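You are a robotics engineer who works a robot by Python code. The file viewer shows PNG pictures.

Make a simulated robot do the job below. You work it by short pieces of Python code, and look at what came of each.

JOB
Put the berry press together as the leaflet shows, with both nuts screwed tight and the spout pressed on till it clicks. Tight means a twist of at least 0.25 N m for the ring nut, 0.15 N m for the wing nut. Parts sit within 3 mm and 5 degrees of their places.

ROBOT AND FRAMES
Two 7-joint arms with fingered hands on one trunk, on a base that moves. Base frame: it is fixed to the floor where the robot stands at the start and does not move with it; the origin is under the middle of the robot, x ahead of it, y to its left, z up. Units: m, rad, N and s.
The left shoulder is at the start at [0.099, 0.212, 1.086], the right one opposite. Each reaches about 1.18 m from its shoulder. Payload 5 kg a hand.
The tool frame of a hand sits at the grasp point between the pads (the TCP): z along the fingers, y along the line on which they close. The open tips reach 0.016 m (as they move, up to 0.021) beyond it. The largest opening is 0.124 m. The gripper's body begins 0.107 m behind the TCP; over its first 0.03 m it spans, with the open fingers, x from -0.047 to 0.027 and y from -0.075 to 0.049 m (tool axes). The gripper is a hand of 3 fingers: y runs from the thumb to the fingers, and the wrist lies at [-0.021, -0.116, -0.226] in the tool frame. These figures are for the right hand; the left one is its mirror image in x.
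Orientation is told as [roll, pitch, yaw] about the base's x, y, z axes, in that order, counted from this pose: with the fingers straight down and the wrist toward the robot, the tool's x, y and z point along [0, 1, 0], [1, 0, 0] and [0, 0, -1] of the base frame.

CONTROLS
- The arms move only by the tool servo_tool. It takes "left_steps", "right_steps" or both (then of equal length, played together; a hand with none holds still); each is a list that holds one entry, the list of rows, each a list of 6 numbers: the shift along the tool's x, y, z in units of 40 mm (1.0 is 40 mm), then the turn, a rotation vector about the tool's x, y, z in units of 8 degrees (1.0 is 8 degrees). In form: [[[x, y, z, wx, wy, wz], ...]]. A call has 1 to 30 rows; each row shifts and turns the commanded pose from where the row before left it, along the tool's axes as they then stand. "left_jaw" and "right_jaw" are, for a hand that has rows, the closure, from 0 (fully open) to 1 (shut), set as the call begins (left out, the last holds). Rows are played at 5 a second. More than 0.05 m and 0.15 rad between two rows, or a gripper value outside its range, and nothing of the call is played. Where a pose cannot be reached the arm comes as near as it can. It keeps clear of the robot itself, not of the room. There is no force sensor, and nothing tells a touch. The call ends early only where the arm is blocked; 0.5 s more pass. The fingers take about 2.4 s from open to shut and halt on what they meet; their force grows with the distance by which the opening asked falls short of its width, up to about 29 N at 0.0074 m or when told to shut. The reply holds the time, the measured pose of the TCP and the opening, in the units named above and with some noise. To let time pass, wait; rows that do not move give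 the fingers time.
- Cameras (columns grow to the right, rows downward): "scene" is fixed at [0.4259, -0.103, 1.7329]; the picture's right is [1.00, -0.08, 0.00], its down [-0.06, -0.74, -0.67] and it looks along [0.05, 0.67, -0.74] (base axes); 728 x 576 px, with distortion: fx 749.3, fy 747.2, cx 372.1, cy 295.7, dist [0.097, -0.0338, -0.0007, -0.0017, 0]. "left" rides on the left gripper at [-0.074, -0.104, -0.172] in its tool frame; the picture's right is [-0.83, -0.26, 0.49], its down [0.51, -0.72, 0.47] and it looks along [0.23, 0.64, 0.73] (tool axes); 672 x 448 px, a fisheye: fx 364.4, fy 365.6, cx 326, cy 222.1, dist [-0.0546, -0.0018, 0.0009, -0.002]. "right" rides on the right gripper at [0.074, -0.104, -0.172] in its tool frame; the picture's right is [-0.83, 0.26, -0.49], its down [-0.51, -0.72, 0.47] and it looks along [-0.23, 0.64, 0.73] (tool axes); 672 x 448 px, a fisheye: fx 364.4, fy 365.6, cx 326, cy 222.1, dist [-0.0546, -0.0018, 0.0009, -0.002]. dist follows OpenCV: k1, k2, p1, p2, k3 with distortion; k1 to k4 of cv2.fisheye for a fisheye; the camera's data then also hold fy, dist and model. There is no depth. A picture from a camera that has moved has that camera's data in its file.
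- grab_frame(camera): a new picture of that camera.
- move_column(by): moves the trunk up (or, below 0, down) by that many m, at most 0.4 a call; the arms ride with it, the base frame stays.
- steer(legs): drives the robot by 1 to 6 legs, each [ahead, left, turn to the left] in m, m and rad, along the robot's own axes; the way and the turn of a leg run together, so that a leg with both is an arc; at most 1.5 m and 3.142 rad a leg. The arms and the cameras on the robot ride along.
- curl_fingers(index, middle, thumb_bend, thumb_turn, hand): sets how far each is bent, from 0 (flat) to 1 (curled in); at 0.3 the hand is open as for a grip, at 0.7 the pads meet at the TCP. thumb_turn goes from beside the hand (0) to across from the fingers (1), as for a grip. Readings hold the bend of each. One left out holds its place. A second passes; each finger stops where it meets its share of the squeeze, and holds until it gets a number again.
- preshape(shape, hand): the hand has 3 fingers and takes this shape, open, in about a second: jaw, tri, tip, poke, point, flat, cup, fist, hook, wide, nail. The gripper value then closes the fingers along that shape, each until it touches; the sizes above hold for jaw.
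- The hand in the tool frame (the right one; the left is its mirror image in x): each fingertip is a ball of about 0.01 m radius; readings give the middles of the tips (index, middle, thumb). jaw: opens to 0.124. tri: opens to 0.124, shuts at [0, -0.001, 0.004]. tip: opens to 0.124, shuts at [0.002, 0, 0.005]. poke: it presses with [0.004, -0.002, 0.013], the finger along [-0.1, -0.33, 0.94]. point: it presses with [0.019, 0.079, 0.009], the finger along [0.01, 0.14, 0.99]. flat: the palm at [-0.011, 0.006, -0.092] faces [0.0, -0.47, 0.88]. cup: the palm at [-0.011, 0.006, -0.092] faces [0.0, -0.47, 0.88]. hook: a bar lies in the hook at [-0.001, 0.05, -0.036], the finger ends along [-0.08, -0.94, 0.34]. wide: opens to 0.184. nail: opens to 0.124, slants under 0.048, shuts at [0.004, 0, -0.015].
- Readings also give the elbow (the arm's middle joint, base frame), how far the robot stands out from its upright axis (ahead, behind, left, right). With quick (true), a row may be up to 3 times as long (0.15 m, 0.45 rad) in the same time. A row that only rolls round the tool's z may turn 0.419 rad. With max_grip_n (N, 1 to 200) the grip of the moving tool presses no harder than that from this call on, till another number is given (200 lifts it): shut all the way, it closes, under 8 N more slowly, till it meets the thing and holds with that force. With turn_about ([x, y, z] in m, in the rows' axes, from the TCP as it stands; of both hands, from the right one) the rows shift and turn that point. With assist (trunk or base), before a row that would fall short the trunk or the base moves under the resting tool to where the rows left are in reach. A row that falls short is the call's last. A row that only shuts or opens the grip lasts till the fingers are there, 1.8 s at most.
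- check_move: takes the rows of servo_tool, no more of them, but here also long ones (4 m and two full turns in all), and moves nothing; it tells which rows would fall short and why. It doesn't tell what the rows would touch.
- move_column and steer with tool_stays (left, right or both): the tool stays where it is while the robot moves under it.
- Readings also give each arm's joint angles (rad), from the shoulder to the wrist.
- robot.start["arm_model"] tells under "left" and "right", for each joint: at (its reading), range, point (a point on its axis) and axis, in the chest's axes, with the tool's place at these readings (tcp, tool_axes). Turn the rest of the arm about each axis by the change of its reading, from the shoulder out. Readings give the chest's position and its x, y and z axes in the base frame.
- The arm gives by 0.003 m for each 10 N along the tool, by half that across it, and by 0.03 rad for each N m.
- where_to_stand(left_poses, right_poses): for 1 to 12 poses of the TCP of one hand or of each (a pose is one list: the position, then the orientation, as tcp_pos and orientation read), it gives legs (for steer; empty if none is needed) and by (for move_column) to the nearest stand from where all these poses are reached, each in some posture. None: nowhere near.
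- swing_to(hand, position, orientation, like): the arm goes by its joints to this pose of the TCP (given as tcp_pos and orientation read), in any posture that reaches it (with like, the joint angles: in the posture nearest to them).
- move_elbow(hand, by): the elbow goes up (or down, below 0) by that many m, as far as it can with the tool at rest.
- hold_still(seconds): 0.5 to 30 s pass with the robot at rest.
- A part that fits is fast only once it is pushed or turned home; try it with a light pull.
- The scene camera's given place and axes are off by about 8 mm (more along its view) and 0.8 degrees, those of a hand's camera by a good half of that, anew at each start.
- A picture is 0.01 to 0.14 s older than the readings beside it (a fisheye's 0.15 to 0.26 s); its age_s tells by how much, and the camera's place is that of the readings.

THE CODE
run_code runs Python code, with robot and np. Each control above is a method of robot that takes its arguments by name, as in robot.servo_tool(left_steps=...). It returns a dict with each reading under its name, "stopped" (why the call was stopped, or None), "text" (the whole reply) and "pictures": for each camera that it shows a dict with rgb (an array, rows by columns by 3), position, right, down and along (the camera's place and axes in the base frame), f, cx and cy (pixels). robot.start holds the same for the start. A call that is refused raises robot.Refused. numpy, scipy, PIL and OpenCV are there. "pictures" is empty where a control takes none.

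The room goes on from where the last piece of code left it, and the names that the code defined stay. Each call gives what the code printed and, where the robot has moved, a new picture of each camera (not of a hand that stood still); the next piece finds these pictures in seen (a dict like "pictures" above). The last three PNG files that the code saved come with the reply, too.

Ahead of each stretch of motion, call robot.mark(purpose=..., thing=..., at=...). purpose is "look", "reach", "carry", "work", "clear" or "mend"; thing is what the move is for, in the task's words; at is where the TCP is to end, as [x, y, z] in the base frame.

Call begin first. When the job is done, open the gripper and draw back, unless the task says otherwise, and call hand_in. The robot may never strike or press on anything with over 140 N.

Request:
begin()

```text
The code runs in /workdir/runs/start0.
clock: 0.0
left_tcp_pos: [0.4623, 0.6282, 1.0772]
left_orientation: [0.0, 0.001, 0.0]
left_gripper_width: 0.1235
left_shape: jaw
left_bend: [0.3, 0.3, 0.3, 0.97]
left_fingertips: [[-0.0091, 0.071, 0.0038], [0.0164, 0.0699, 0.0051], [0.0003, -0.072, 0.0017]]
left_joint angles: [0.389, 1.21, 1.136, 2.026, 1.457, -1.861, 0.131]
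left_elbow: [0.08, 0.6712, 0.9489]
right_tcp_pos: [0.5994, 0.038, 1.137]
right_orientation: [-0.001, 0.0, -0.001]
right_gripper_width: 0.1237
right_shape: jaw
right_bend: [0.3, 0.3, 0.3, 0.97]
right_fingertips: [[0.0086, 0.0712, 0.0037], [-0.0152, 0.0716, 0.0049], [-0.0002, -0.0724, 0.0024]]
right_joint angles: [2.372, 0.429, -1.077, 2.086, 1.306, -2.011, 1.487]
right_elbow: [0.5385, -0.3834, 1.1782]
trunk travel left (down, up): [-0.275, 0.288]
robot x, y, heading: [0.0016, 0.0019, -0.0]
stands out: [0.696, 0.297, 0.758, 0.469]
chest position: [0.0831, 0.0004, 1.0989]
chest axes: [[0.8074, 0.0, -0.59], [0.0, 1.0, 0.0], [0.59, 0.0, 0.8074]]
at 0 s; pictures: scene, right, left
```

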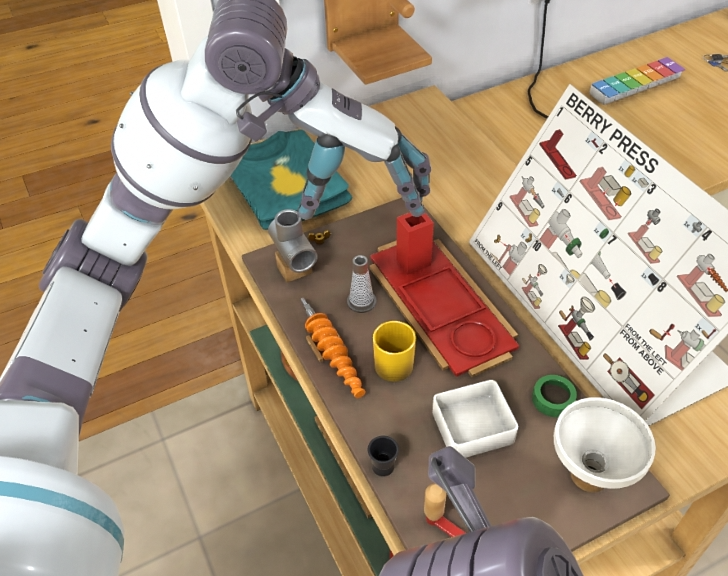

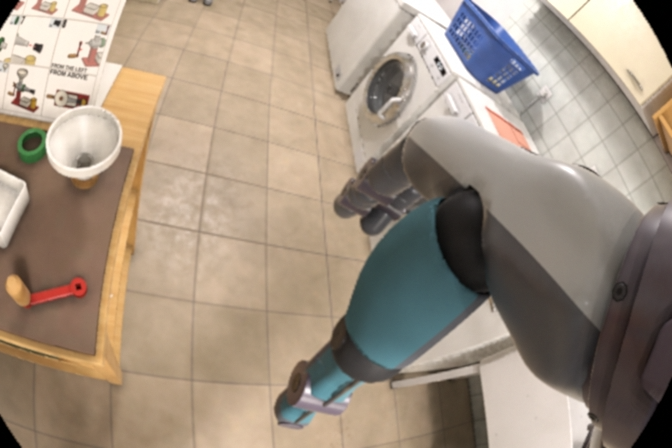

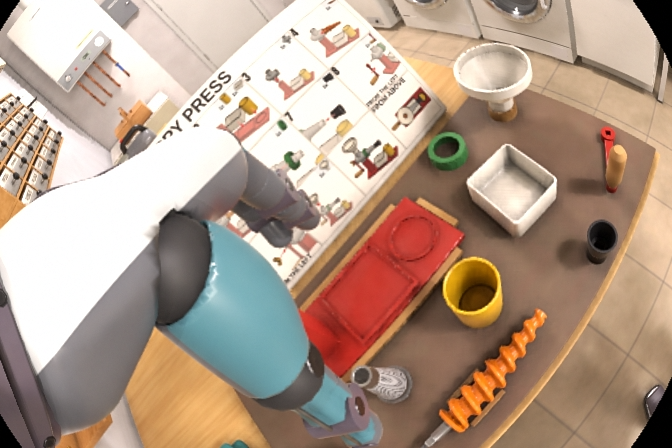

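```python
from PIL import Image
import cv2, os
print(os.getcwd())
print(robot.start.keys())
P=robot.start['pictures']
for k,v in P.items():
    print(k,{a:(b if a!='rgb' else b.shape) for a,b in v.items()})
def crop(img,x0,y0,x1,y1,s,name):
    c=img[y0:y1,x0:x1]
    c=cv2.resize(c,None,fx=s,fy=s,interpolation=cv2.INTER_CUBIC)
    Image.fromarray(c).save(name)
crop(P['scene']['rgb'],460,70,728,430,4,'leaf.png')
crop(P['scene']['rgb'],230,180,530,420,4,'parts.png')
crop(P['scene']['rgb'],350,350,680,560,4,'parts2.png')
print(robot.start['arm_model'])
```

```text
/workdir/runs/start0
dict_keys(['stopped', 'text', 'clock', 'left_tcp_pos', 'left_orientation', 'left_gripper_width', 'left_shape', 'left_bend', 'left_fingertips', 'left_joint angles', 'left_elbow', 'right_tcp_pos', 'right_orientation', 'right_gripper_width', 'right_shape', 'right_bend', 'right_fingertips', 'right_joint angles', 'right_elbow', 'trunk travel left (down, up)', 'robot x, y, heading', 'stands out', 'chest position', 'chest axes', 'pictures', 'arm_model'])
scene {'position': array([ 0.4259, -0.103 ,  1.7329]), 'right': array([ 0.9967, -0.0813,  0.    ]), 'down': array([-0.0604, -0.7409, -0.6689]), 'along': array([ 0.0544,  0.6667, -0.7433]), 'f': 749.3, 'cx': 372.1, 'cy': 295.7, 'fy': 747.2, 'dist': array([ 0.097 , -0.0338, -0.0007, -0.0017,  0.    ]), 'model': 'radial', 'age_s': 0.116, 'rgb': (576, 728, 3)}
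right {'position': array([0.4967, 0.1111, 1.3098]), 'right': array([ 0.2619, -0.8299,  0.4925]), 'down': array([-0.722 , -0.5072, -0.4706]), 'along': array([ 0.6404, -0.2323, -0.7321]), 'f': 364.4, 'cx': 326.0, 'cy': 222.1, 'fy': 365.6, 'dist': array([-0.0546, -0.0018,  0.0009, -0.002 ]), 'model': 'fisheye', 'age_s': 0.192, 'rgb': (448, 672, 3)}
left {'position': array([0.3578, 0.5564, 1.2468]), 'right': array([-0.2606, -0.8296, -0.4938]), 'down': array([-0.7215,  0.5072, -0.4713]), 'along': array([ 0.6415,  0.2334, -0.7307]), 'f': 364.4, 'cx': 326.0, 'cy': 222.1, 'fy': 365.6, 'dist': array([-0.0546, -0.0018,  0.0009, -0.002 ]), 'model': 'fisheye', 'age_s': 0.184, 'rgb': (448, 672, 3)}
{'left': {'at': [0.39008, 1.21004, 1.13569, 2.02685, 1.45787, -1.86104, 0.13038], 'range': [[-1.15192, 2.96706], [-0.40143, 2.56563], [-2.56563, 2.56563], [0.03491, 2.51327], [-2.86234, 2.86234], [-2.00713, 2.00713], [-3.00197, 3.00197]], 'point': [[0.02, 0.1279, 0.0], [0.02, 0.2117, 0.0], [0.0393, 0.346, -0.0469], [0.0866, 0.6708, -0.1223], [0.0922, 0.6884, 0.0223], [0.0926, 0.651, 0.3203], [0.1452, 0.651, 0.3044]], 'axis': [[0.0, -1.0, 0.0], [0.9249, 0.0, 0.3802], [-0.1342, -0.9356, 0.3266], [0.9887, -0.1488, -0.0199], [-0.0012, 0.1246, -0.9922], [-0.0377, -0.9915, -0.1245], [-0.9571, 0.0, 0.2897]], 'slides': [False, False, False, False, False, False, False], 'tcp': [0.3191, 0.6297, 0.2065], 'tool_axes': [[0.0, 1.0, 0.0], [0.8074, 0.0, 0.5901], [0.5901, 0.0, -0.8074]]}, 'right': {'at': [2.37225, 0.43022, -1.07704, 2.08532, 1.30551, -2.0101, 1.48754], 'range': [[-1.15192, 2.96706], [-0.40143, 2.56563], [-2.56563, 2.56563], [0.03491, 2.51327], [-2.86234, 2.86234], [-2.00713, 2.00713], [-3.00197, 3.00197]], 'point': [[0.02, -0.128, 0.0], [0.02, -0.2117, 0.0], [0.1107, -0.2716, 0.0937], [0.3194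, -0.3825, 0.3337], [0.2832, -0.2539, 0.3922], [0.1676, 0.0169, 0.4508], [0.2202, 0.0169, 0.4349]], 'axis': [[0.0, -1.0, 0.0], [0.7184, 0.0, -0.6956], [0.6322, -0.417, 0.6529], [-0.7701, -0.4308, 0.4705], [-0.3852, 0.9019, 0.1954], [0.2888, -0.0833, 0.9538], [0.9571, 0.0, -0.2898]], 'slides': [False, False, False, False, False, False, False], 'tcp': [0.3941, 0.0382, 0.3371], 'tool_axes': [[0.0, 1.0, 0.0], [0.8074, 0.0, 0.59], [0.59, 0.0, -0.8074]]}}
at 0 s; pictures: leaf.png, parts.png, parts2.png
```

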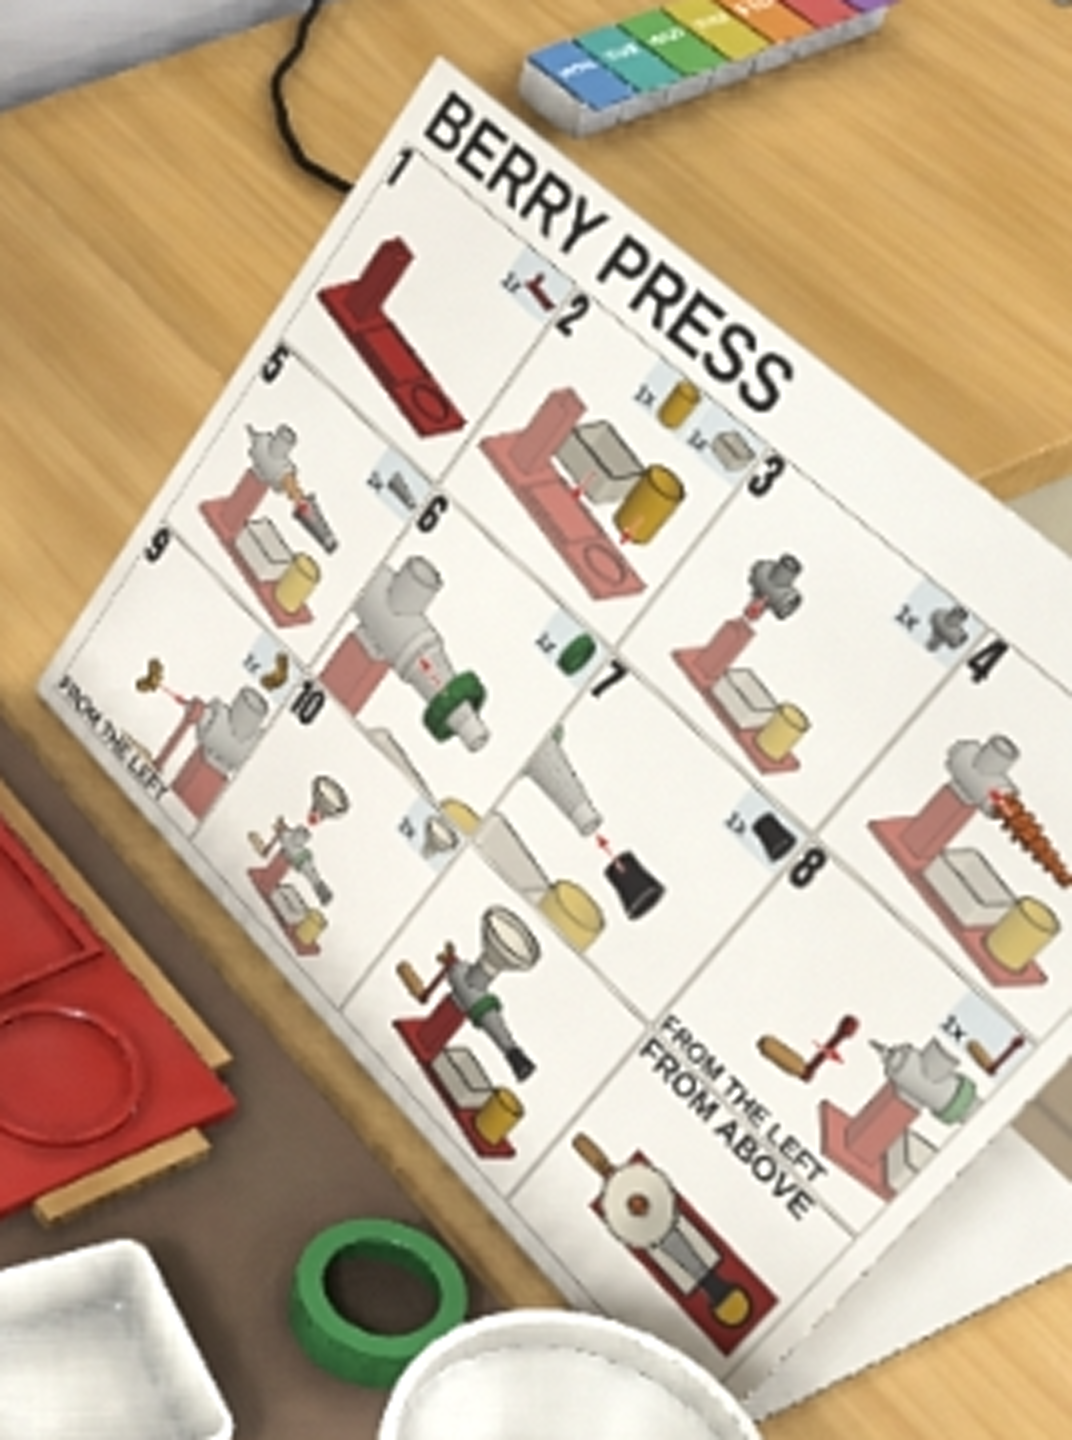

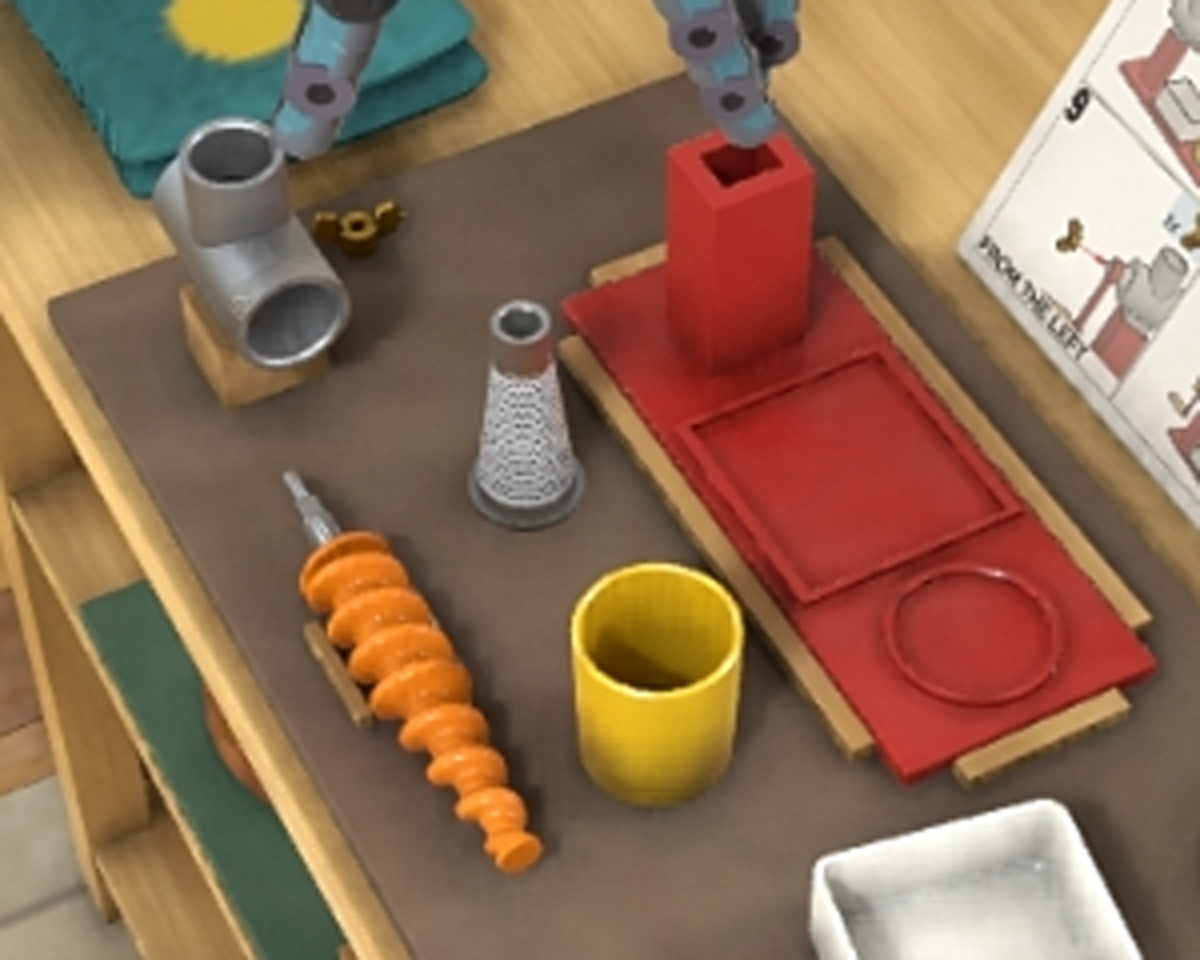

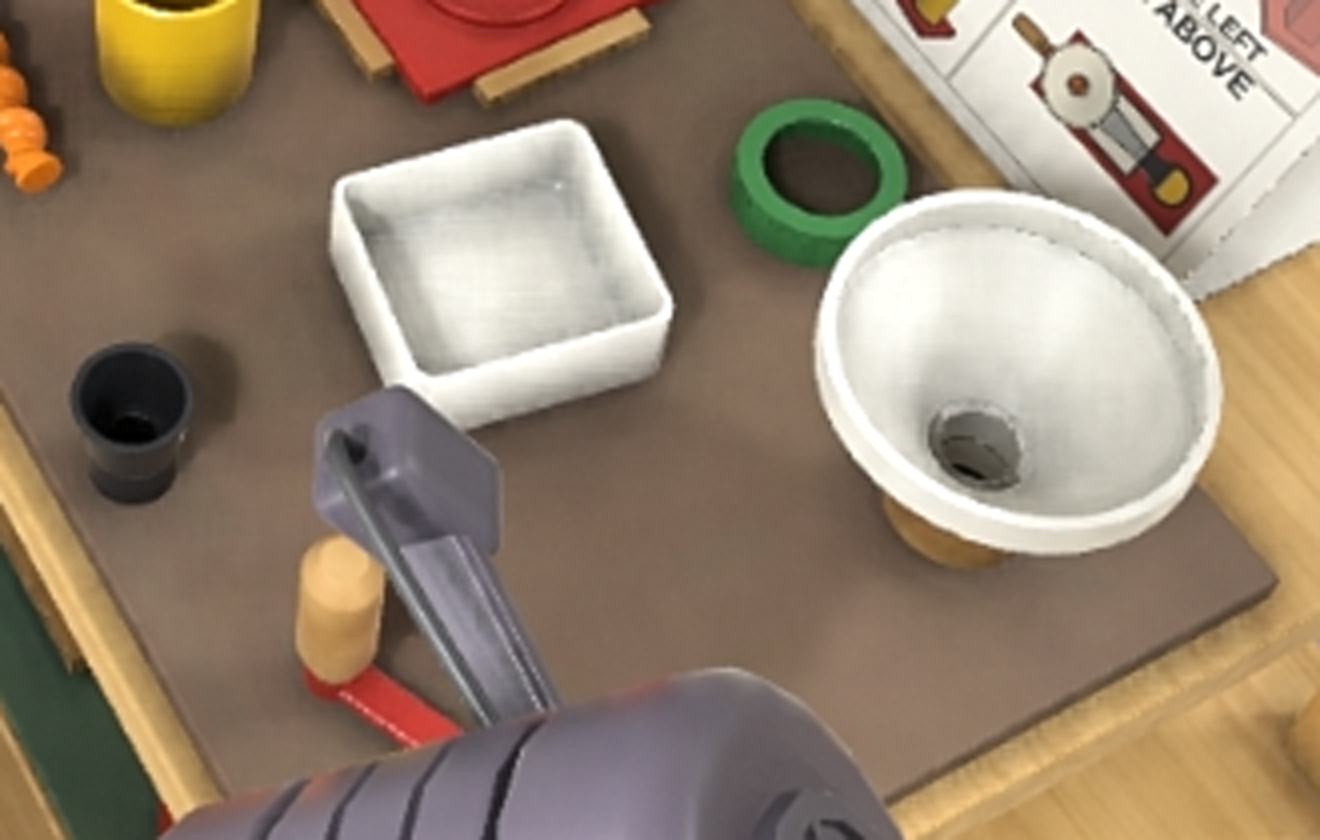

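```python
def avg(cam,n=8):
    fr=[robot.grab_frame(camera=cam) for i in range(n)]
    ps=[f['pictures'][cam] for f in fr]
    p=dict(ps[-1]); p['rgb']=np.clip(np.mean([q['rgb'].astype(float) for q in ps],0)+.5,0,255).astype(np.uint8)
    for k in ['position','right','down','along']:
        p[k]=np.mean([q[k] for q in ps],0)
    return p
r=robot.grab_frame(camera='scene'); print(r.keys(), r['text'])
S0=avg('scene'); L0=avg('left'); R0=avg('right')
print(robot.grab_frame(camera='scene')['text'])
def Rm(p): 
    M=np.array([p['right'],p['down'],p['along']]); u,s,vt=np.linalg.svd(M); return u@vt
def Km(p): return np.array([[p['f'],0,p['cx']],[0,p['fy'],p['cy']],[0,0,1.]])
def ray(p,uv):
    uv=np.array(uv,float).reshape(-1,1,2)
    if p['model']=='fisheye':
        n=cv2.fisheye.undistortPoints(uv,Km(p),np.array(p['dist'],float).reshape(4,1))
    else:
        n=cv2.undistortPoints(uv,Km(p),np.array(p['dist'],float))
    n=n.reshape(-1,2); d=np.c_[n,np.ones(len(n))]@Rm(p)
    return d/np.linalg.norm(d,axis=1,keepdims=True)
def proj(p,X):
    X=np.array(X,float).reshape(-1,3); c=(X-p['position'])@Rm(p).T
    if p['model']=='fisheye':
        r=np.hypot(c[:,0],c[:,1])+1e-12; th=np.arctan2(r,c[:,2]); k=p['dist']
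        td=th*(1+k[0]*th**2+k[1]*th**4+k[2]*th**6+k[3]*th**8)
        return np.c_[p['f']*td*c[:,0]/r+p['cx'],p['fy']*td*c[:,1]/r+p['cy']]
    x=c[:,0]/c[:,2]; y=c[:,1]/c[:,2]; k=p['dist']; r2=x*x+y*y
    g=1+k[0]*r2+k[1]*r2*r2+k[4]*r2**3
    xd=x*g+2*k[2]*x*y+k[3]*(r2+2*x*x); yd=y*g+k[2]*(r2+2*y*y)+2*k[3]*x*y
    return np.c_[p['f']*xd+p['cx'],p['fy']*yd+p['cy']]
def onz(p,uv,z):
    d=ray(p,uv); t=(z-p['position'][2])/d[:,2]; return p['position']+d*t[:,None]
def tri(obs):
    A=np.zeros((3,3)); b=np.zeros(3)
    for p,uv in obs:
        d=ray(p,uv)[0]; M=np.eye(3)-np.outer(d,d); A+=M; b+=M@p['position']
    X=np.linalg.solve(A,b)
    return X,[np.round(proj(p,X)[0]-np.array(uv),1) for p,uv in obs]
src=np.float32([[570,84],[760,222],[645,421],[470,242]])
dst=np.float32([[0,0],[1500,0],[1500,1200],[0,1200]])
H=cv2.getPerspectiveTransform(src,dst)
Image.fromarray(cv2.warpPerspective(S0['rgb'],H,(1500,1200),flags=cv2.INTER_CUBIC)).save('leaf.png')
crop(L0['rgb'],190,0,470,300,5,'leafL.png')
crop(R0['rgb'],0,0,200,400,4,'leafR.png')
```

```text
dict_keys(['stopped', 'text', 'taken', 'pictures']) taken
taken
at 0 s; pictures: leaf.png, leafL.png, leafR.png
```

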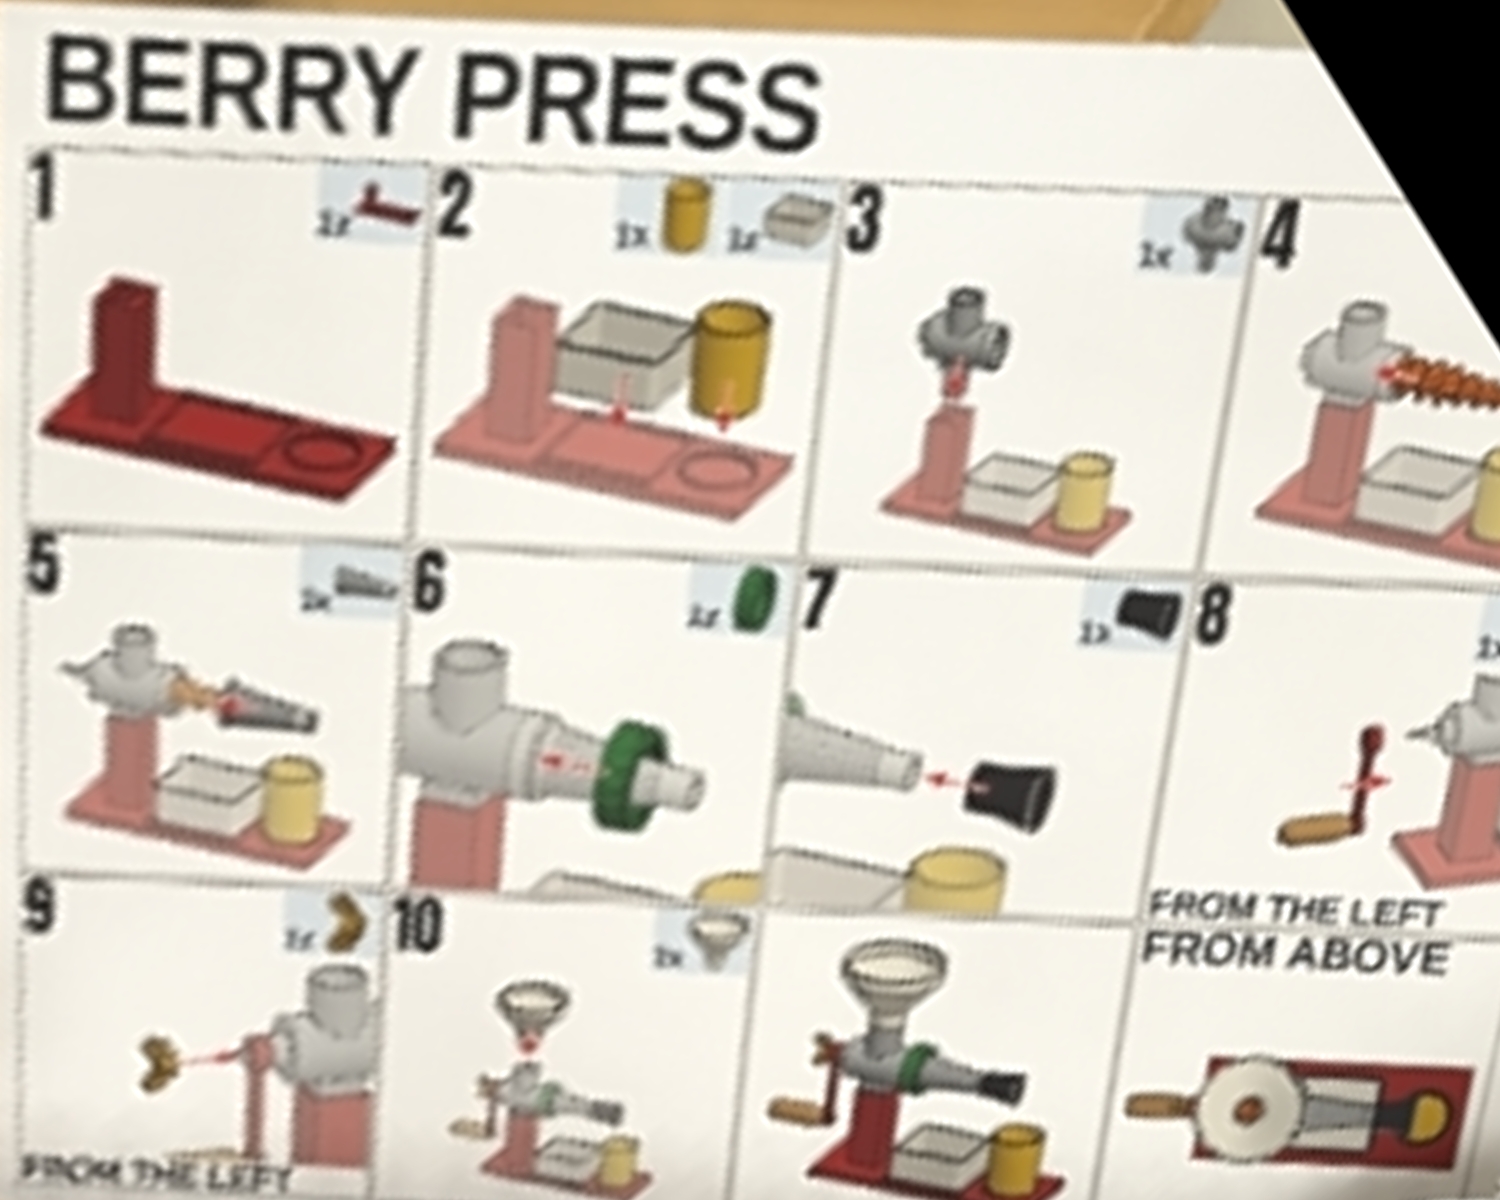

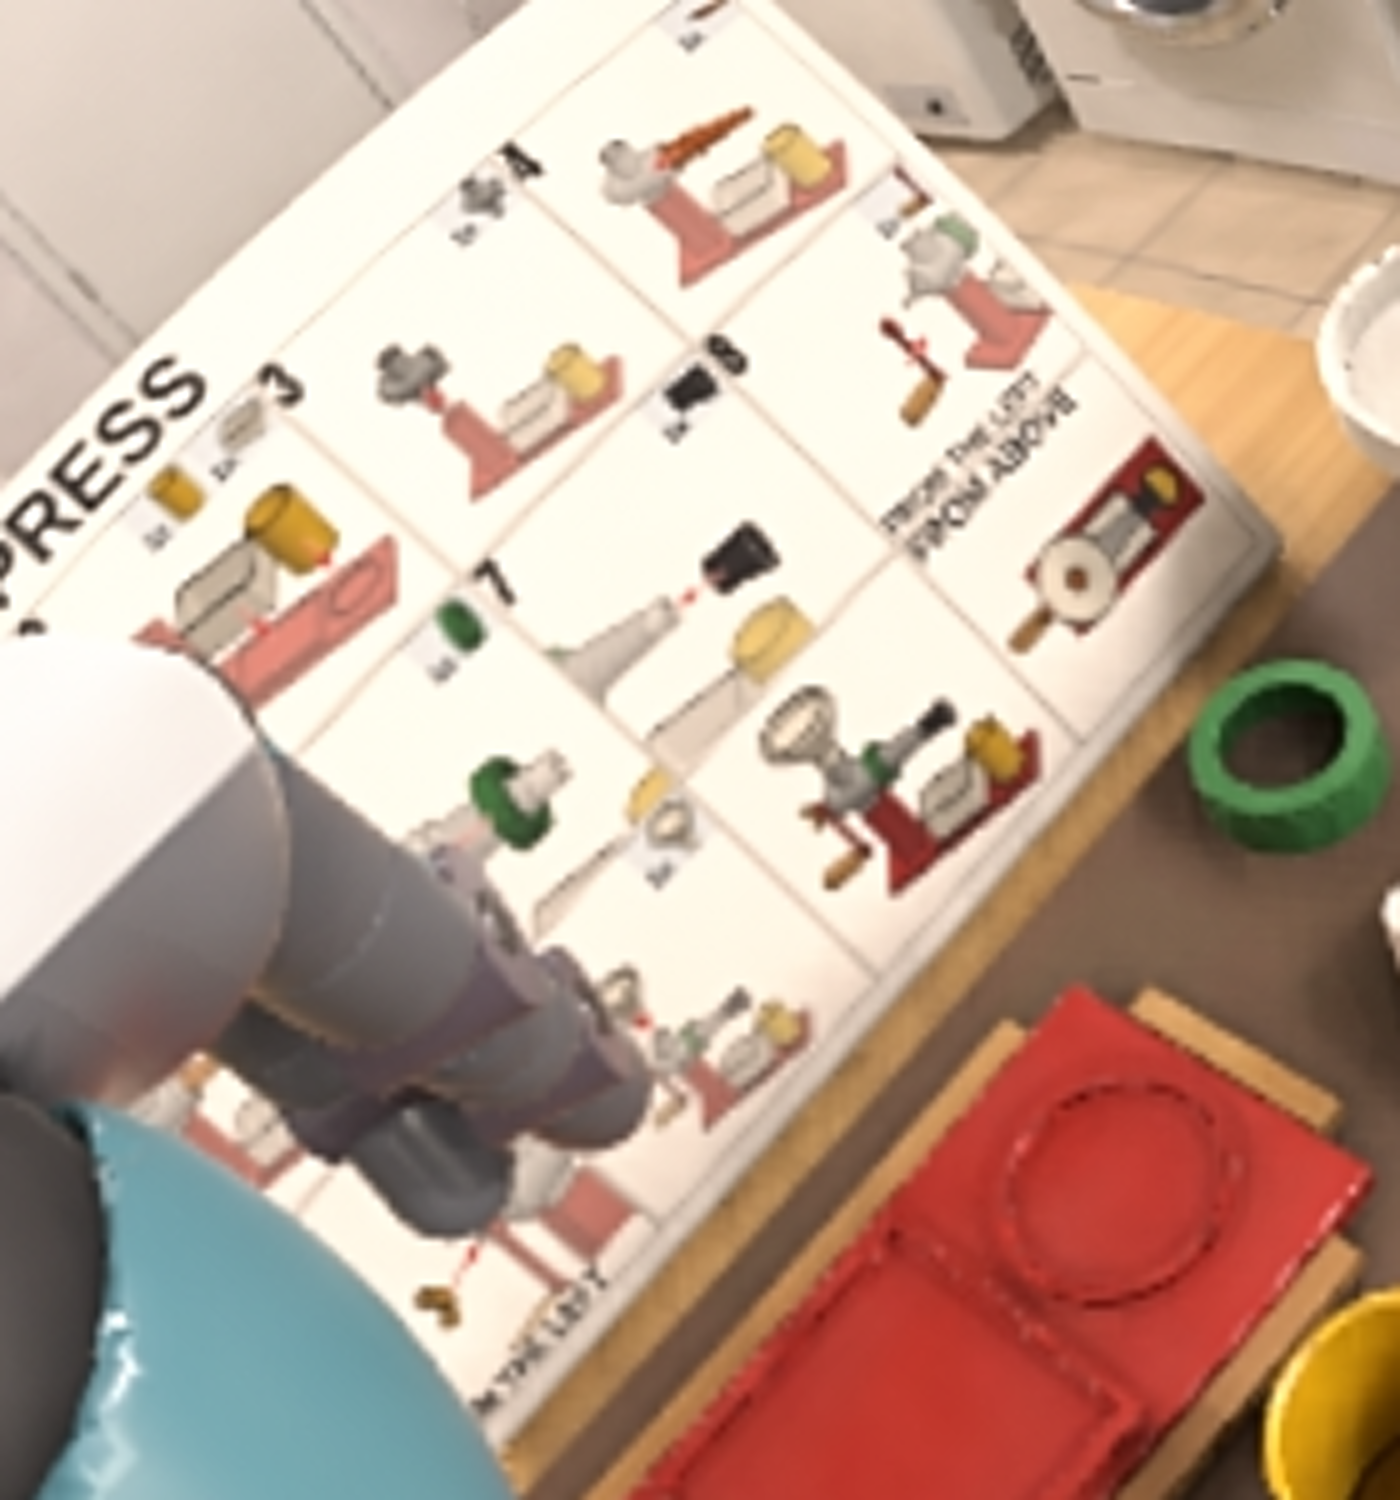

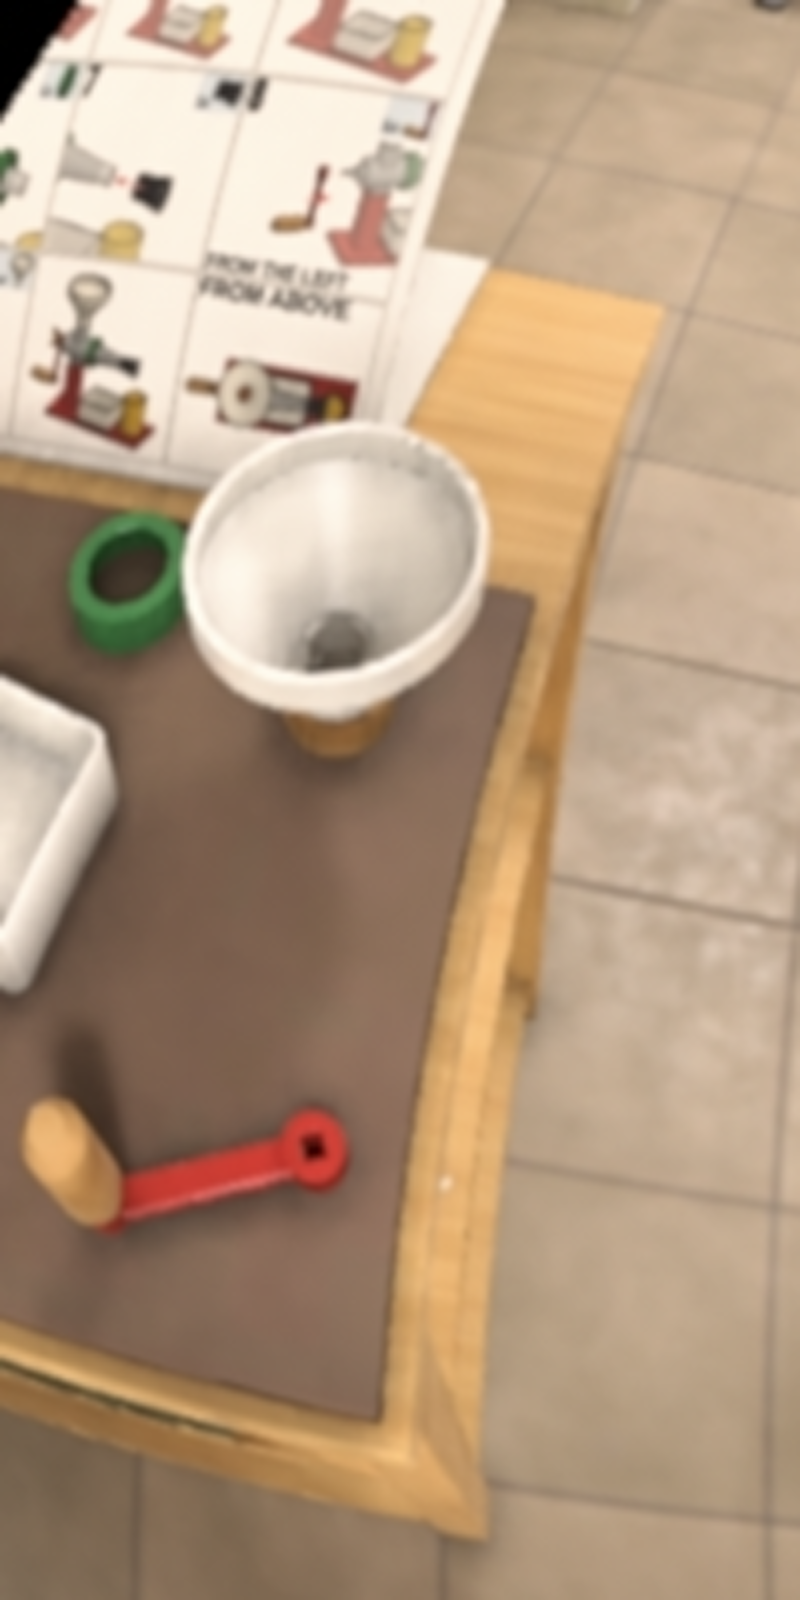

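```python
def zoom(p,x0,y0,x1,y1,s,name,pts=None,lines=None,step=10,gamma=1.0,ret=False):
    img=p['rgb'] if isinstance(p,dict) else p
    x0,y0,x1,y1=[int(round(v)) for v in (x0,y0,x1,y1)]
    M=np.array([[s,0,-s*x0],[0,s,-s*y0]],float)
    c=cv2.warpAffine(img,M,(int((x1-x0)*s),int((y1-y0)*s)),flags=cv2.INTER_CUBIC)
    if gamma!=1: c=(255*(c/255.)**gamma).astype(np.uint8)
    c=np.ascontiguousarray(c)
    for x in range((x0//step+1)*step,x1,step):
        X=int((x-x0)*s); cv2.line(c,(X,0),(X,8),(0,255,255),1)
        if (x//step)%2==0: cv2.putText(c,str(x),(X-14,22),0,0.45,(0,255,255),1,cv2.LINE_AA)
    for y in range((y0//step+1)*step,y1,step):
        Y=int((y-y0)*s); cv2.line(c,(0,Y),(8,Y),(0,255,255),1)
        if (y//step)%2==0: cv2.putText(c,str(y),(10,Y+5),0,0.45,(0,255,255),1,cv2.LINE_AA)
    if pts is not None:
        for u in np.array(pts).reshape(-1,2):
            cv2.drawMarker(c,(int(round((u[0]-x0)*s)),int(round((u[1]-y0)*s))),(0,255,0),cv2.MARKER_CROSS,9,1)
    if lines is not None:
        cols=[(0,255,0),(0,255,255),(255,0,255),(60,60,255)]
        for i,l in enumerate(lines):
            q=((np.array(l)-[x0,y0])*s*16).round().astype(np.int32)
            cv2.polylines(c,[q],False,cols[0],1,cv2.LINE_AA,4)
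    if ret: return c
    Image.fromarray(c).save(name)
zoom(S0,360,200,530,385,7,'a.png')
zoom(L0,290,180,480,390,6,'b.png')
zoom(L0,420,30,672,280,5,'c.png')
```

```text
at 0 s; pictures: a.png, b.png, c.png
```

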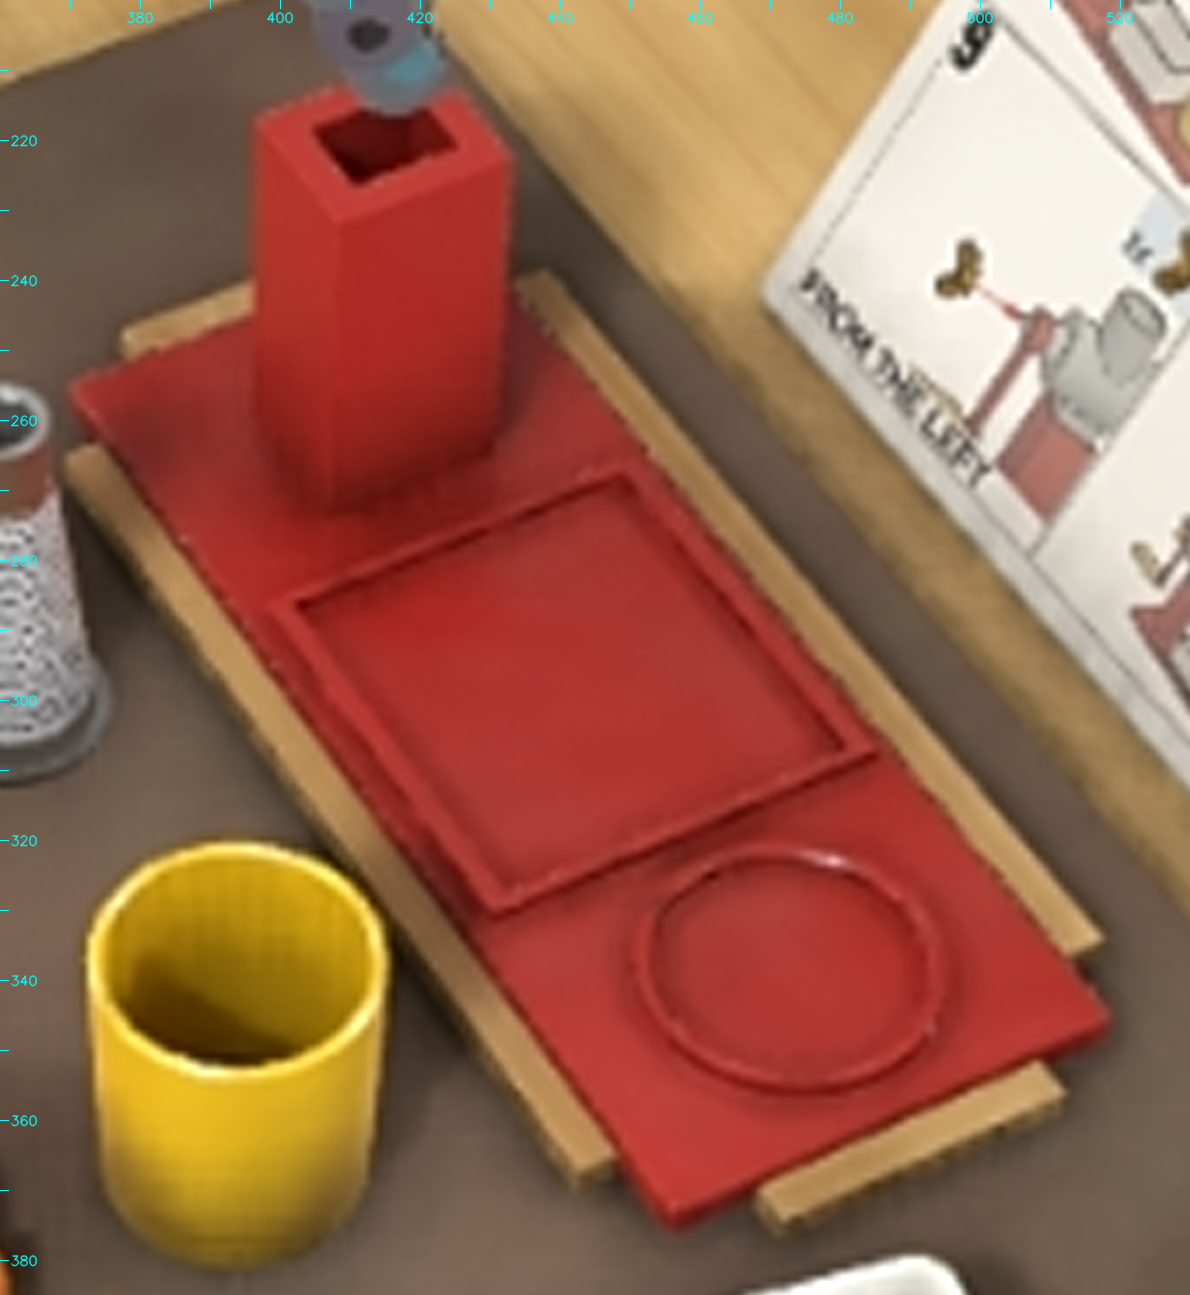

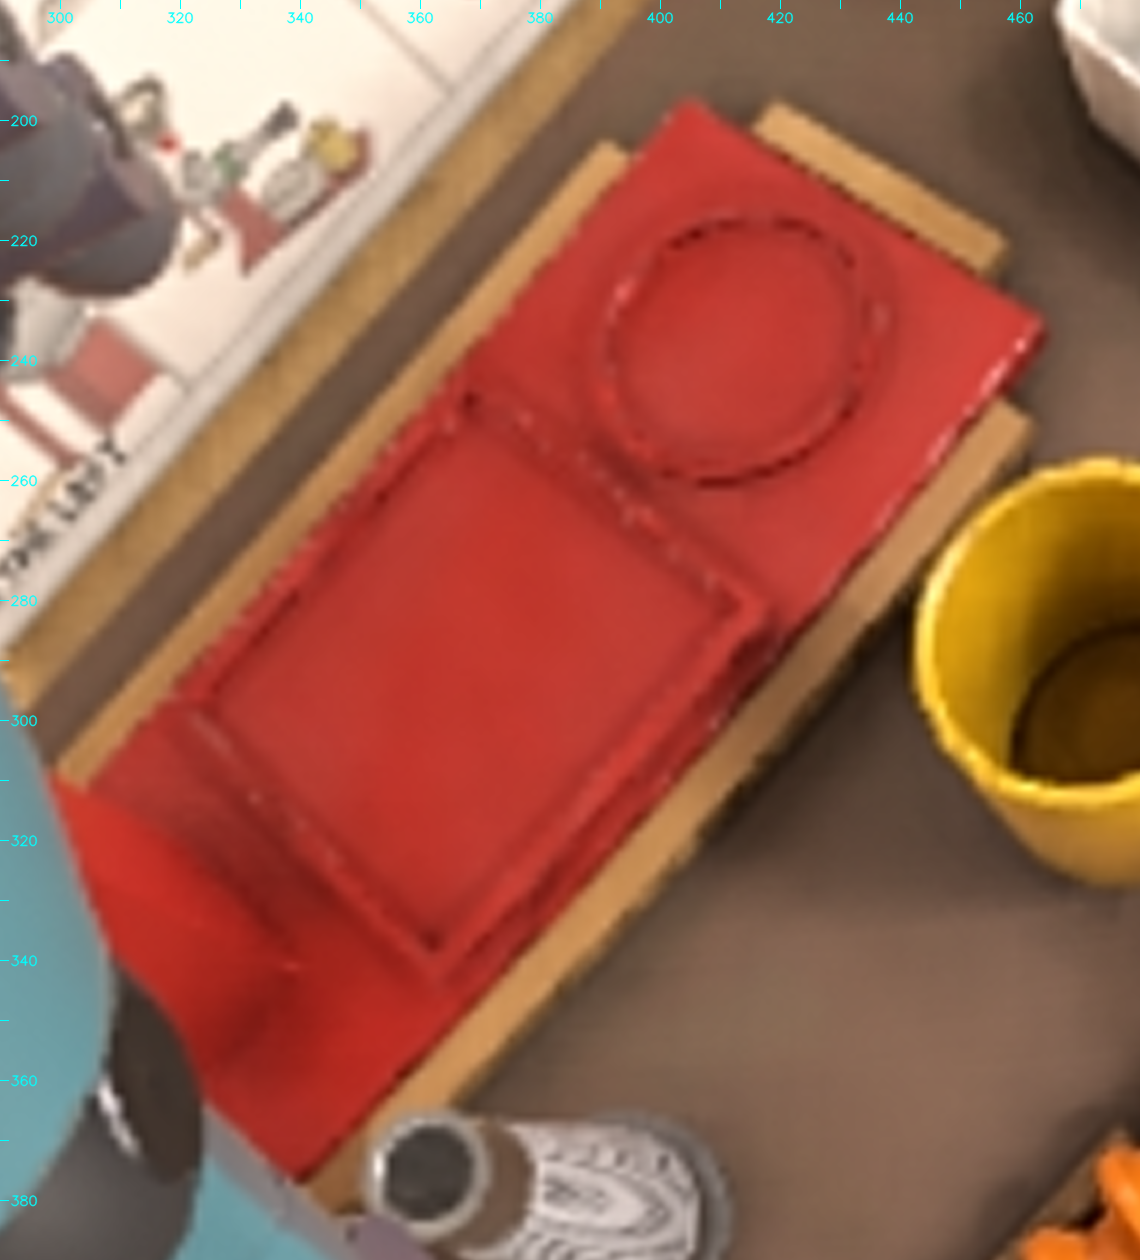

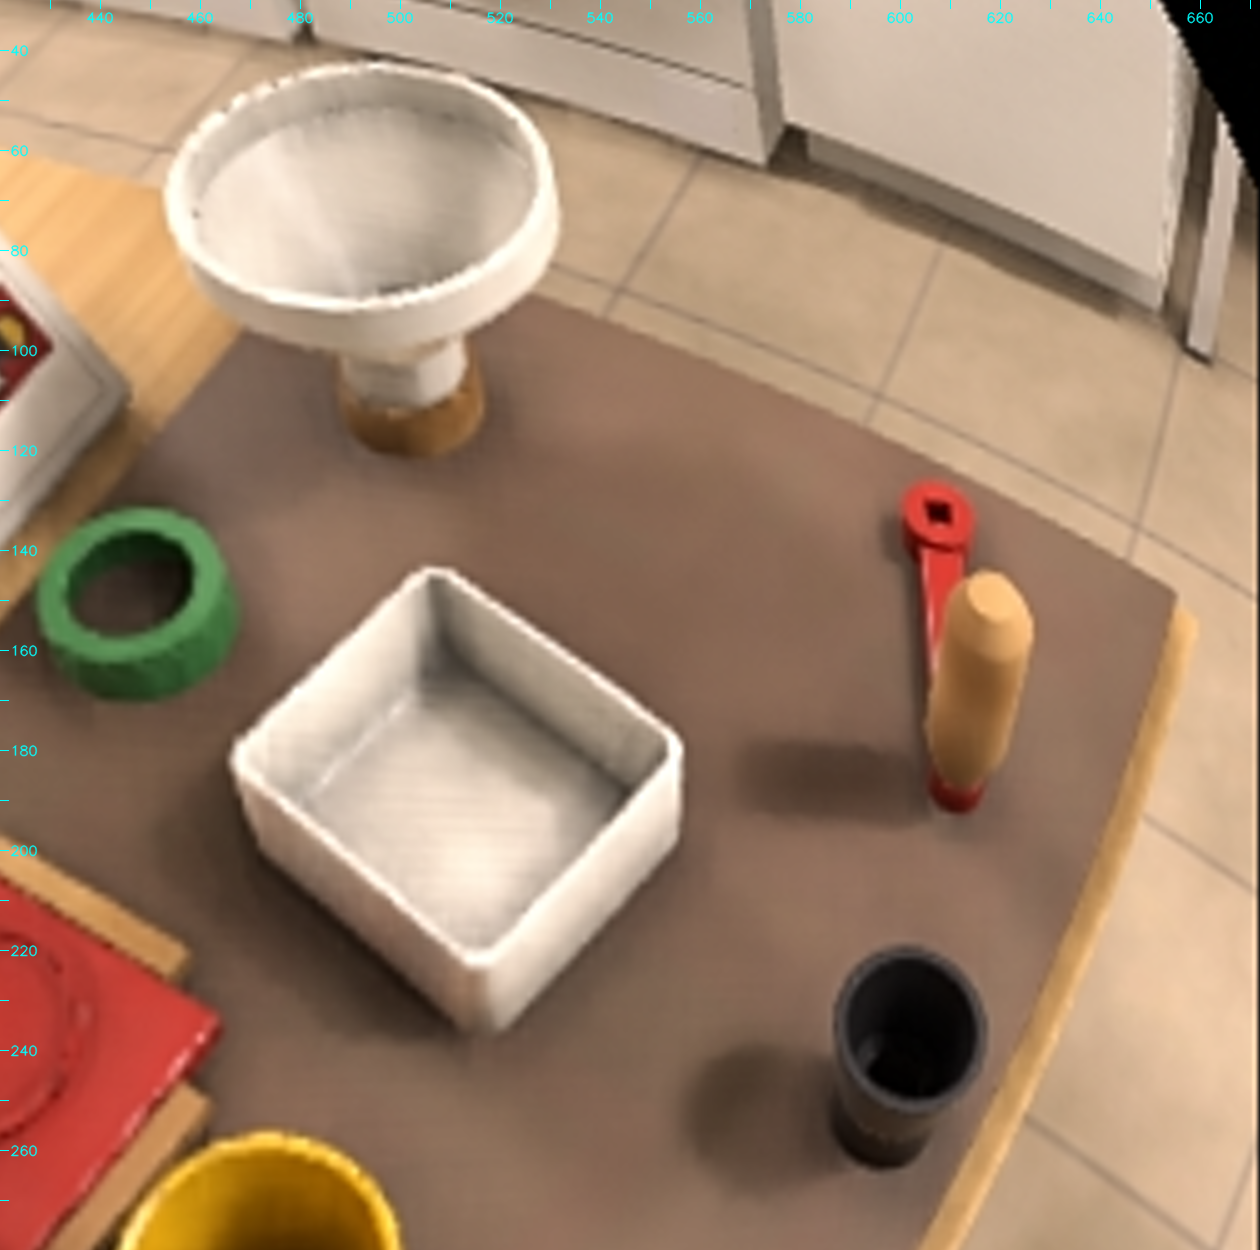

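```python
zoom(S0,235,170,385,320,8,'a.png')
zoom(S0,290,285,460,490,6,'b.png')
zoom(L0,330,290,570,448,6,'c.png')
```

```text
at 0 s; pictures: a.png, b.png, c.png
```

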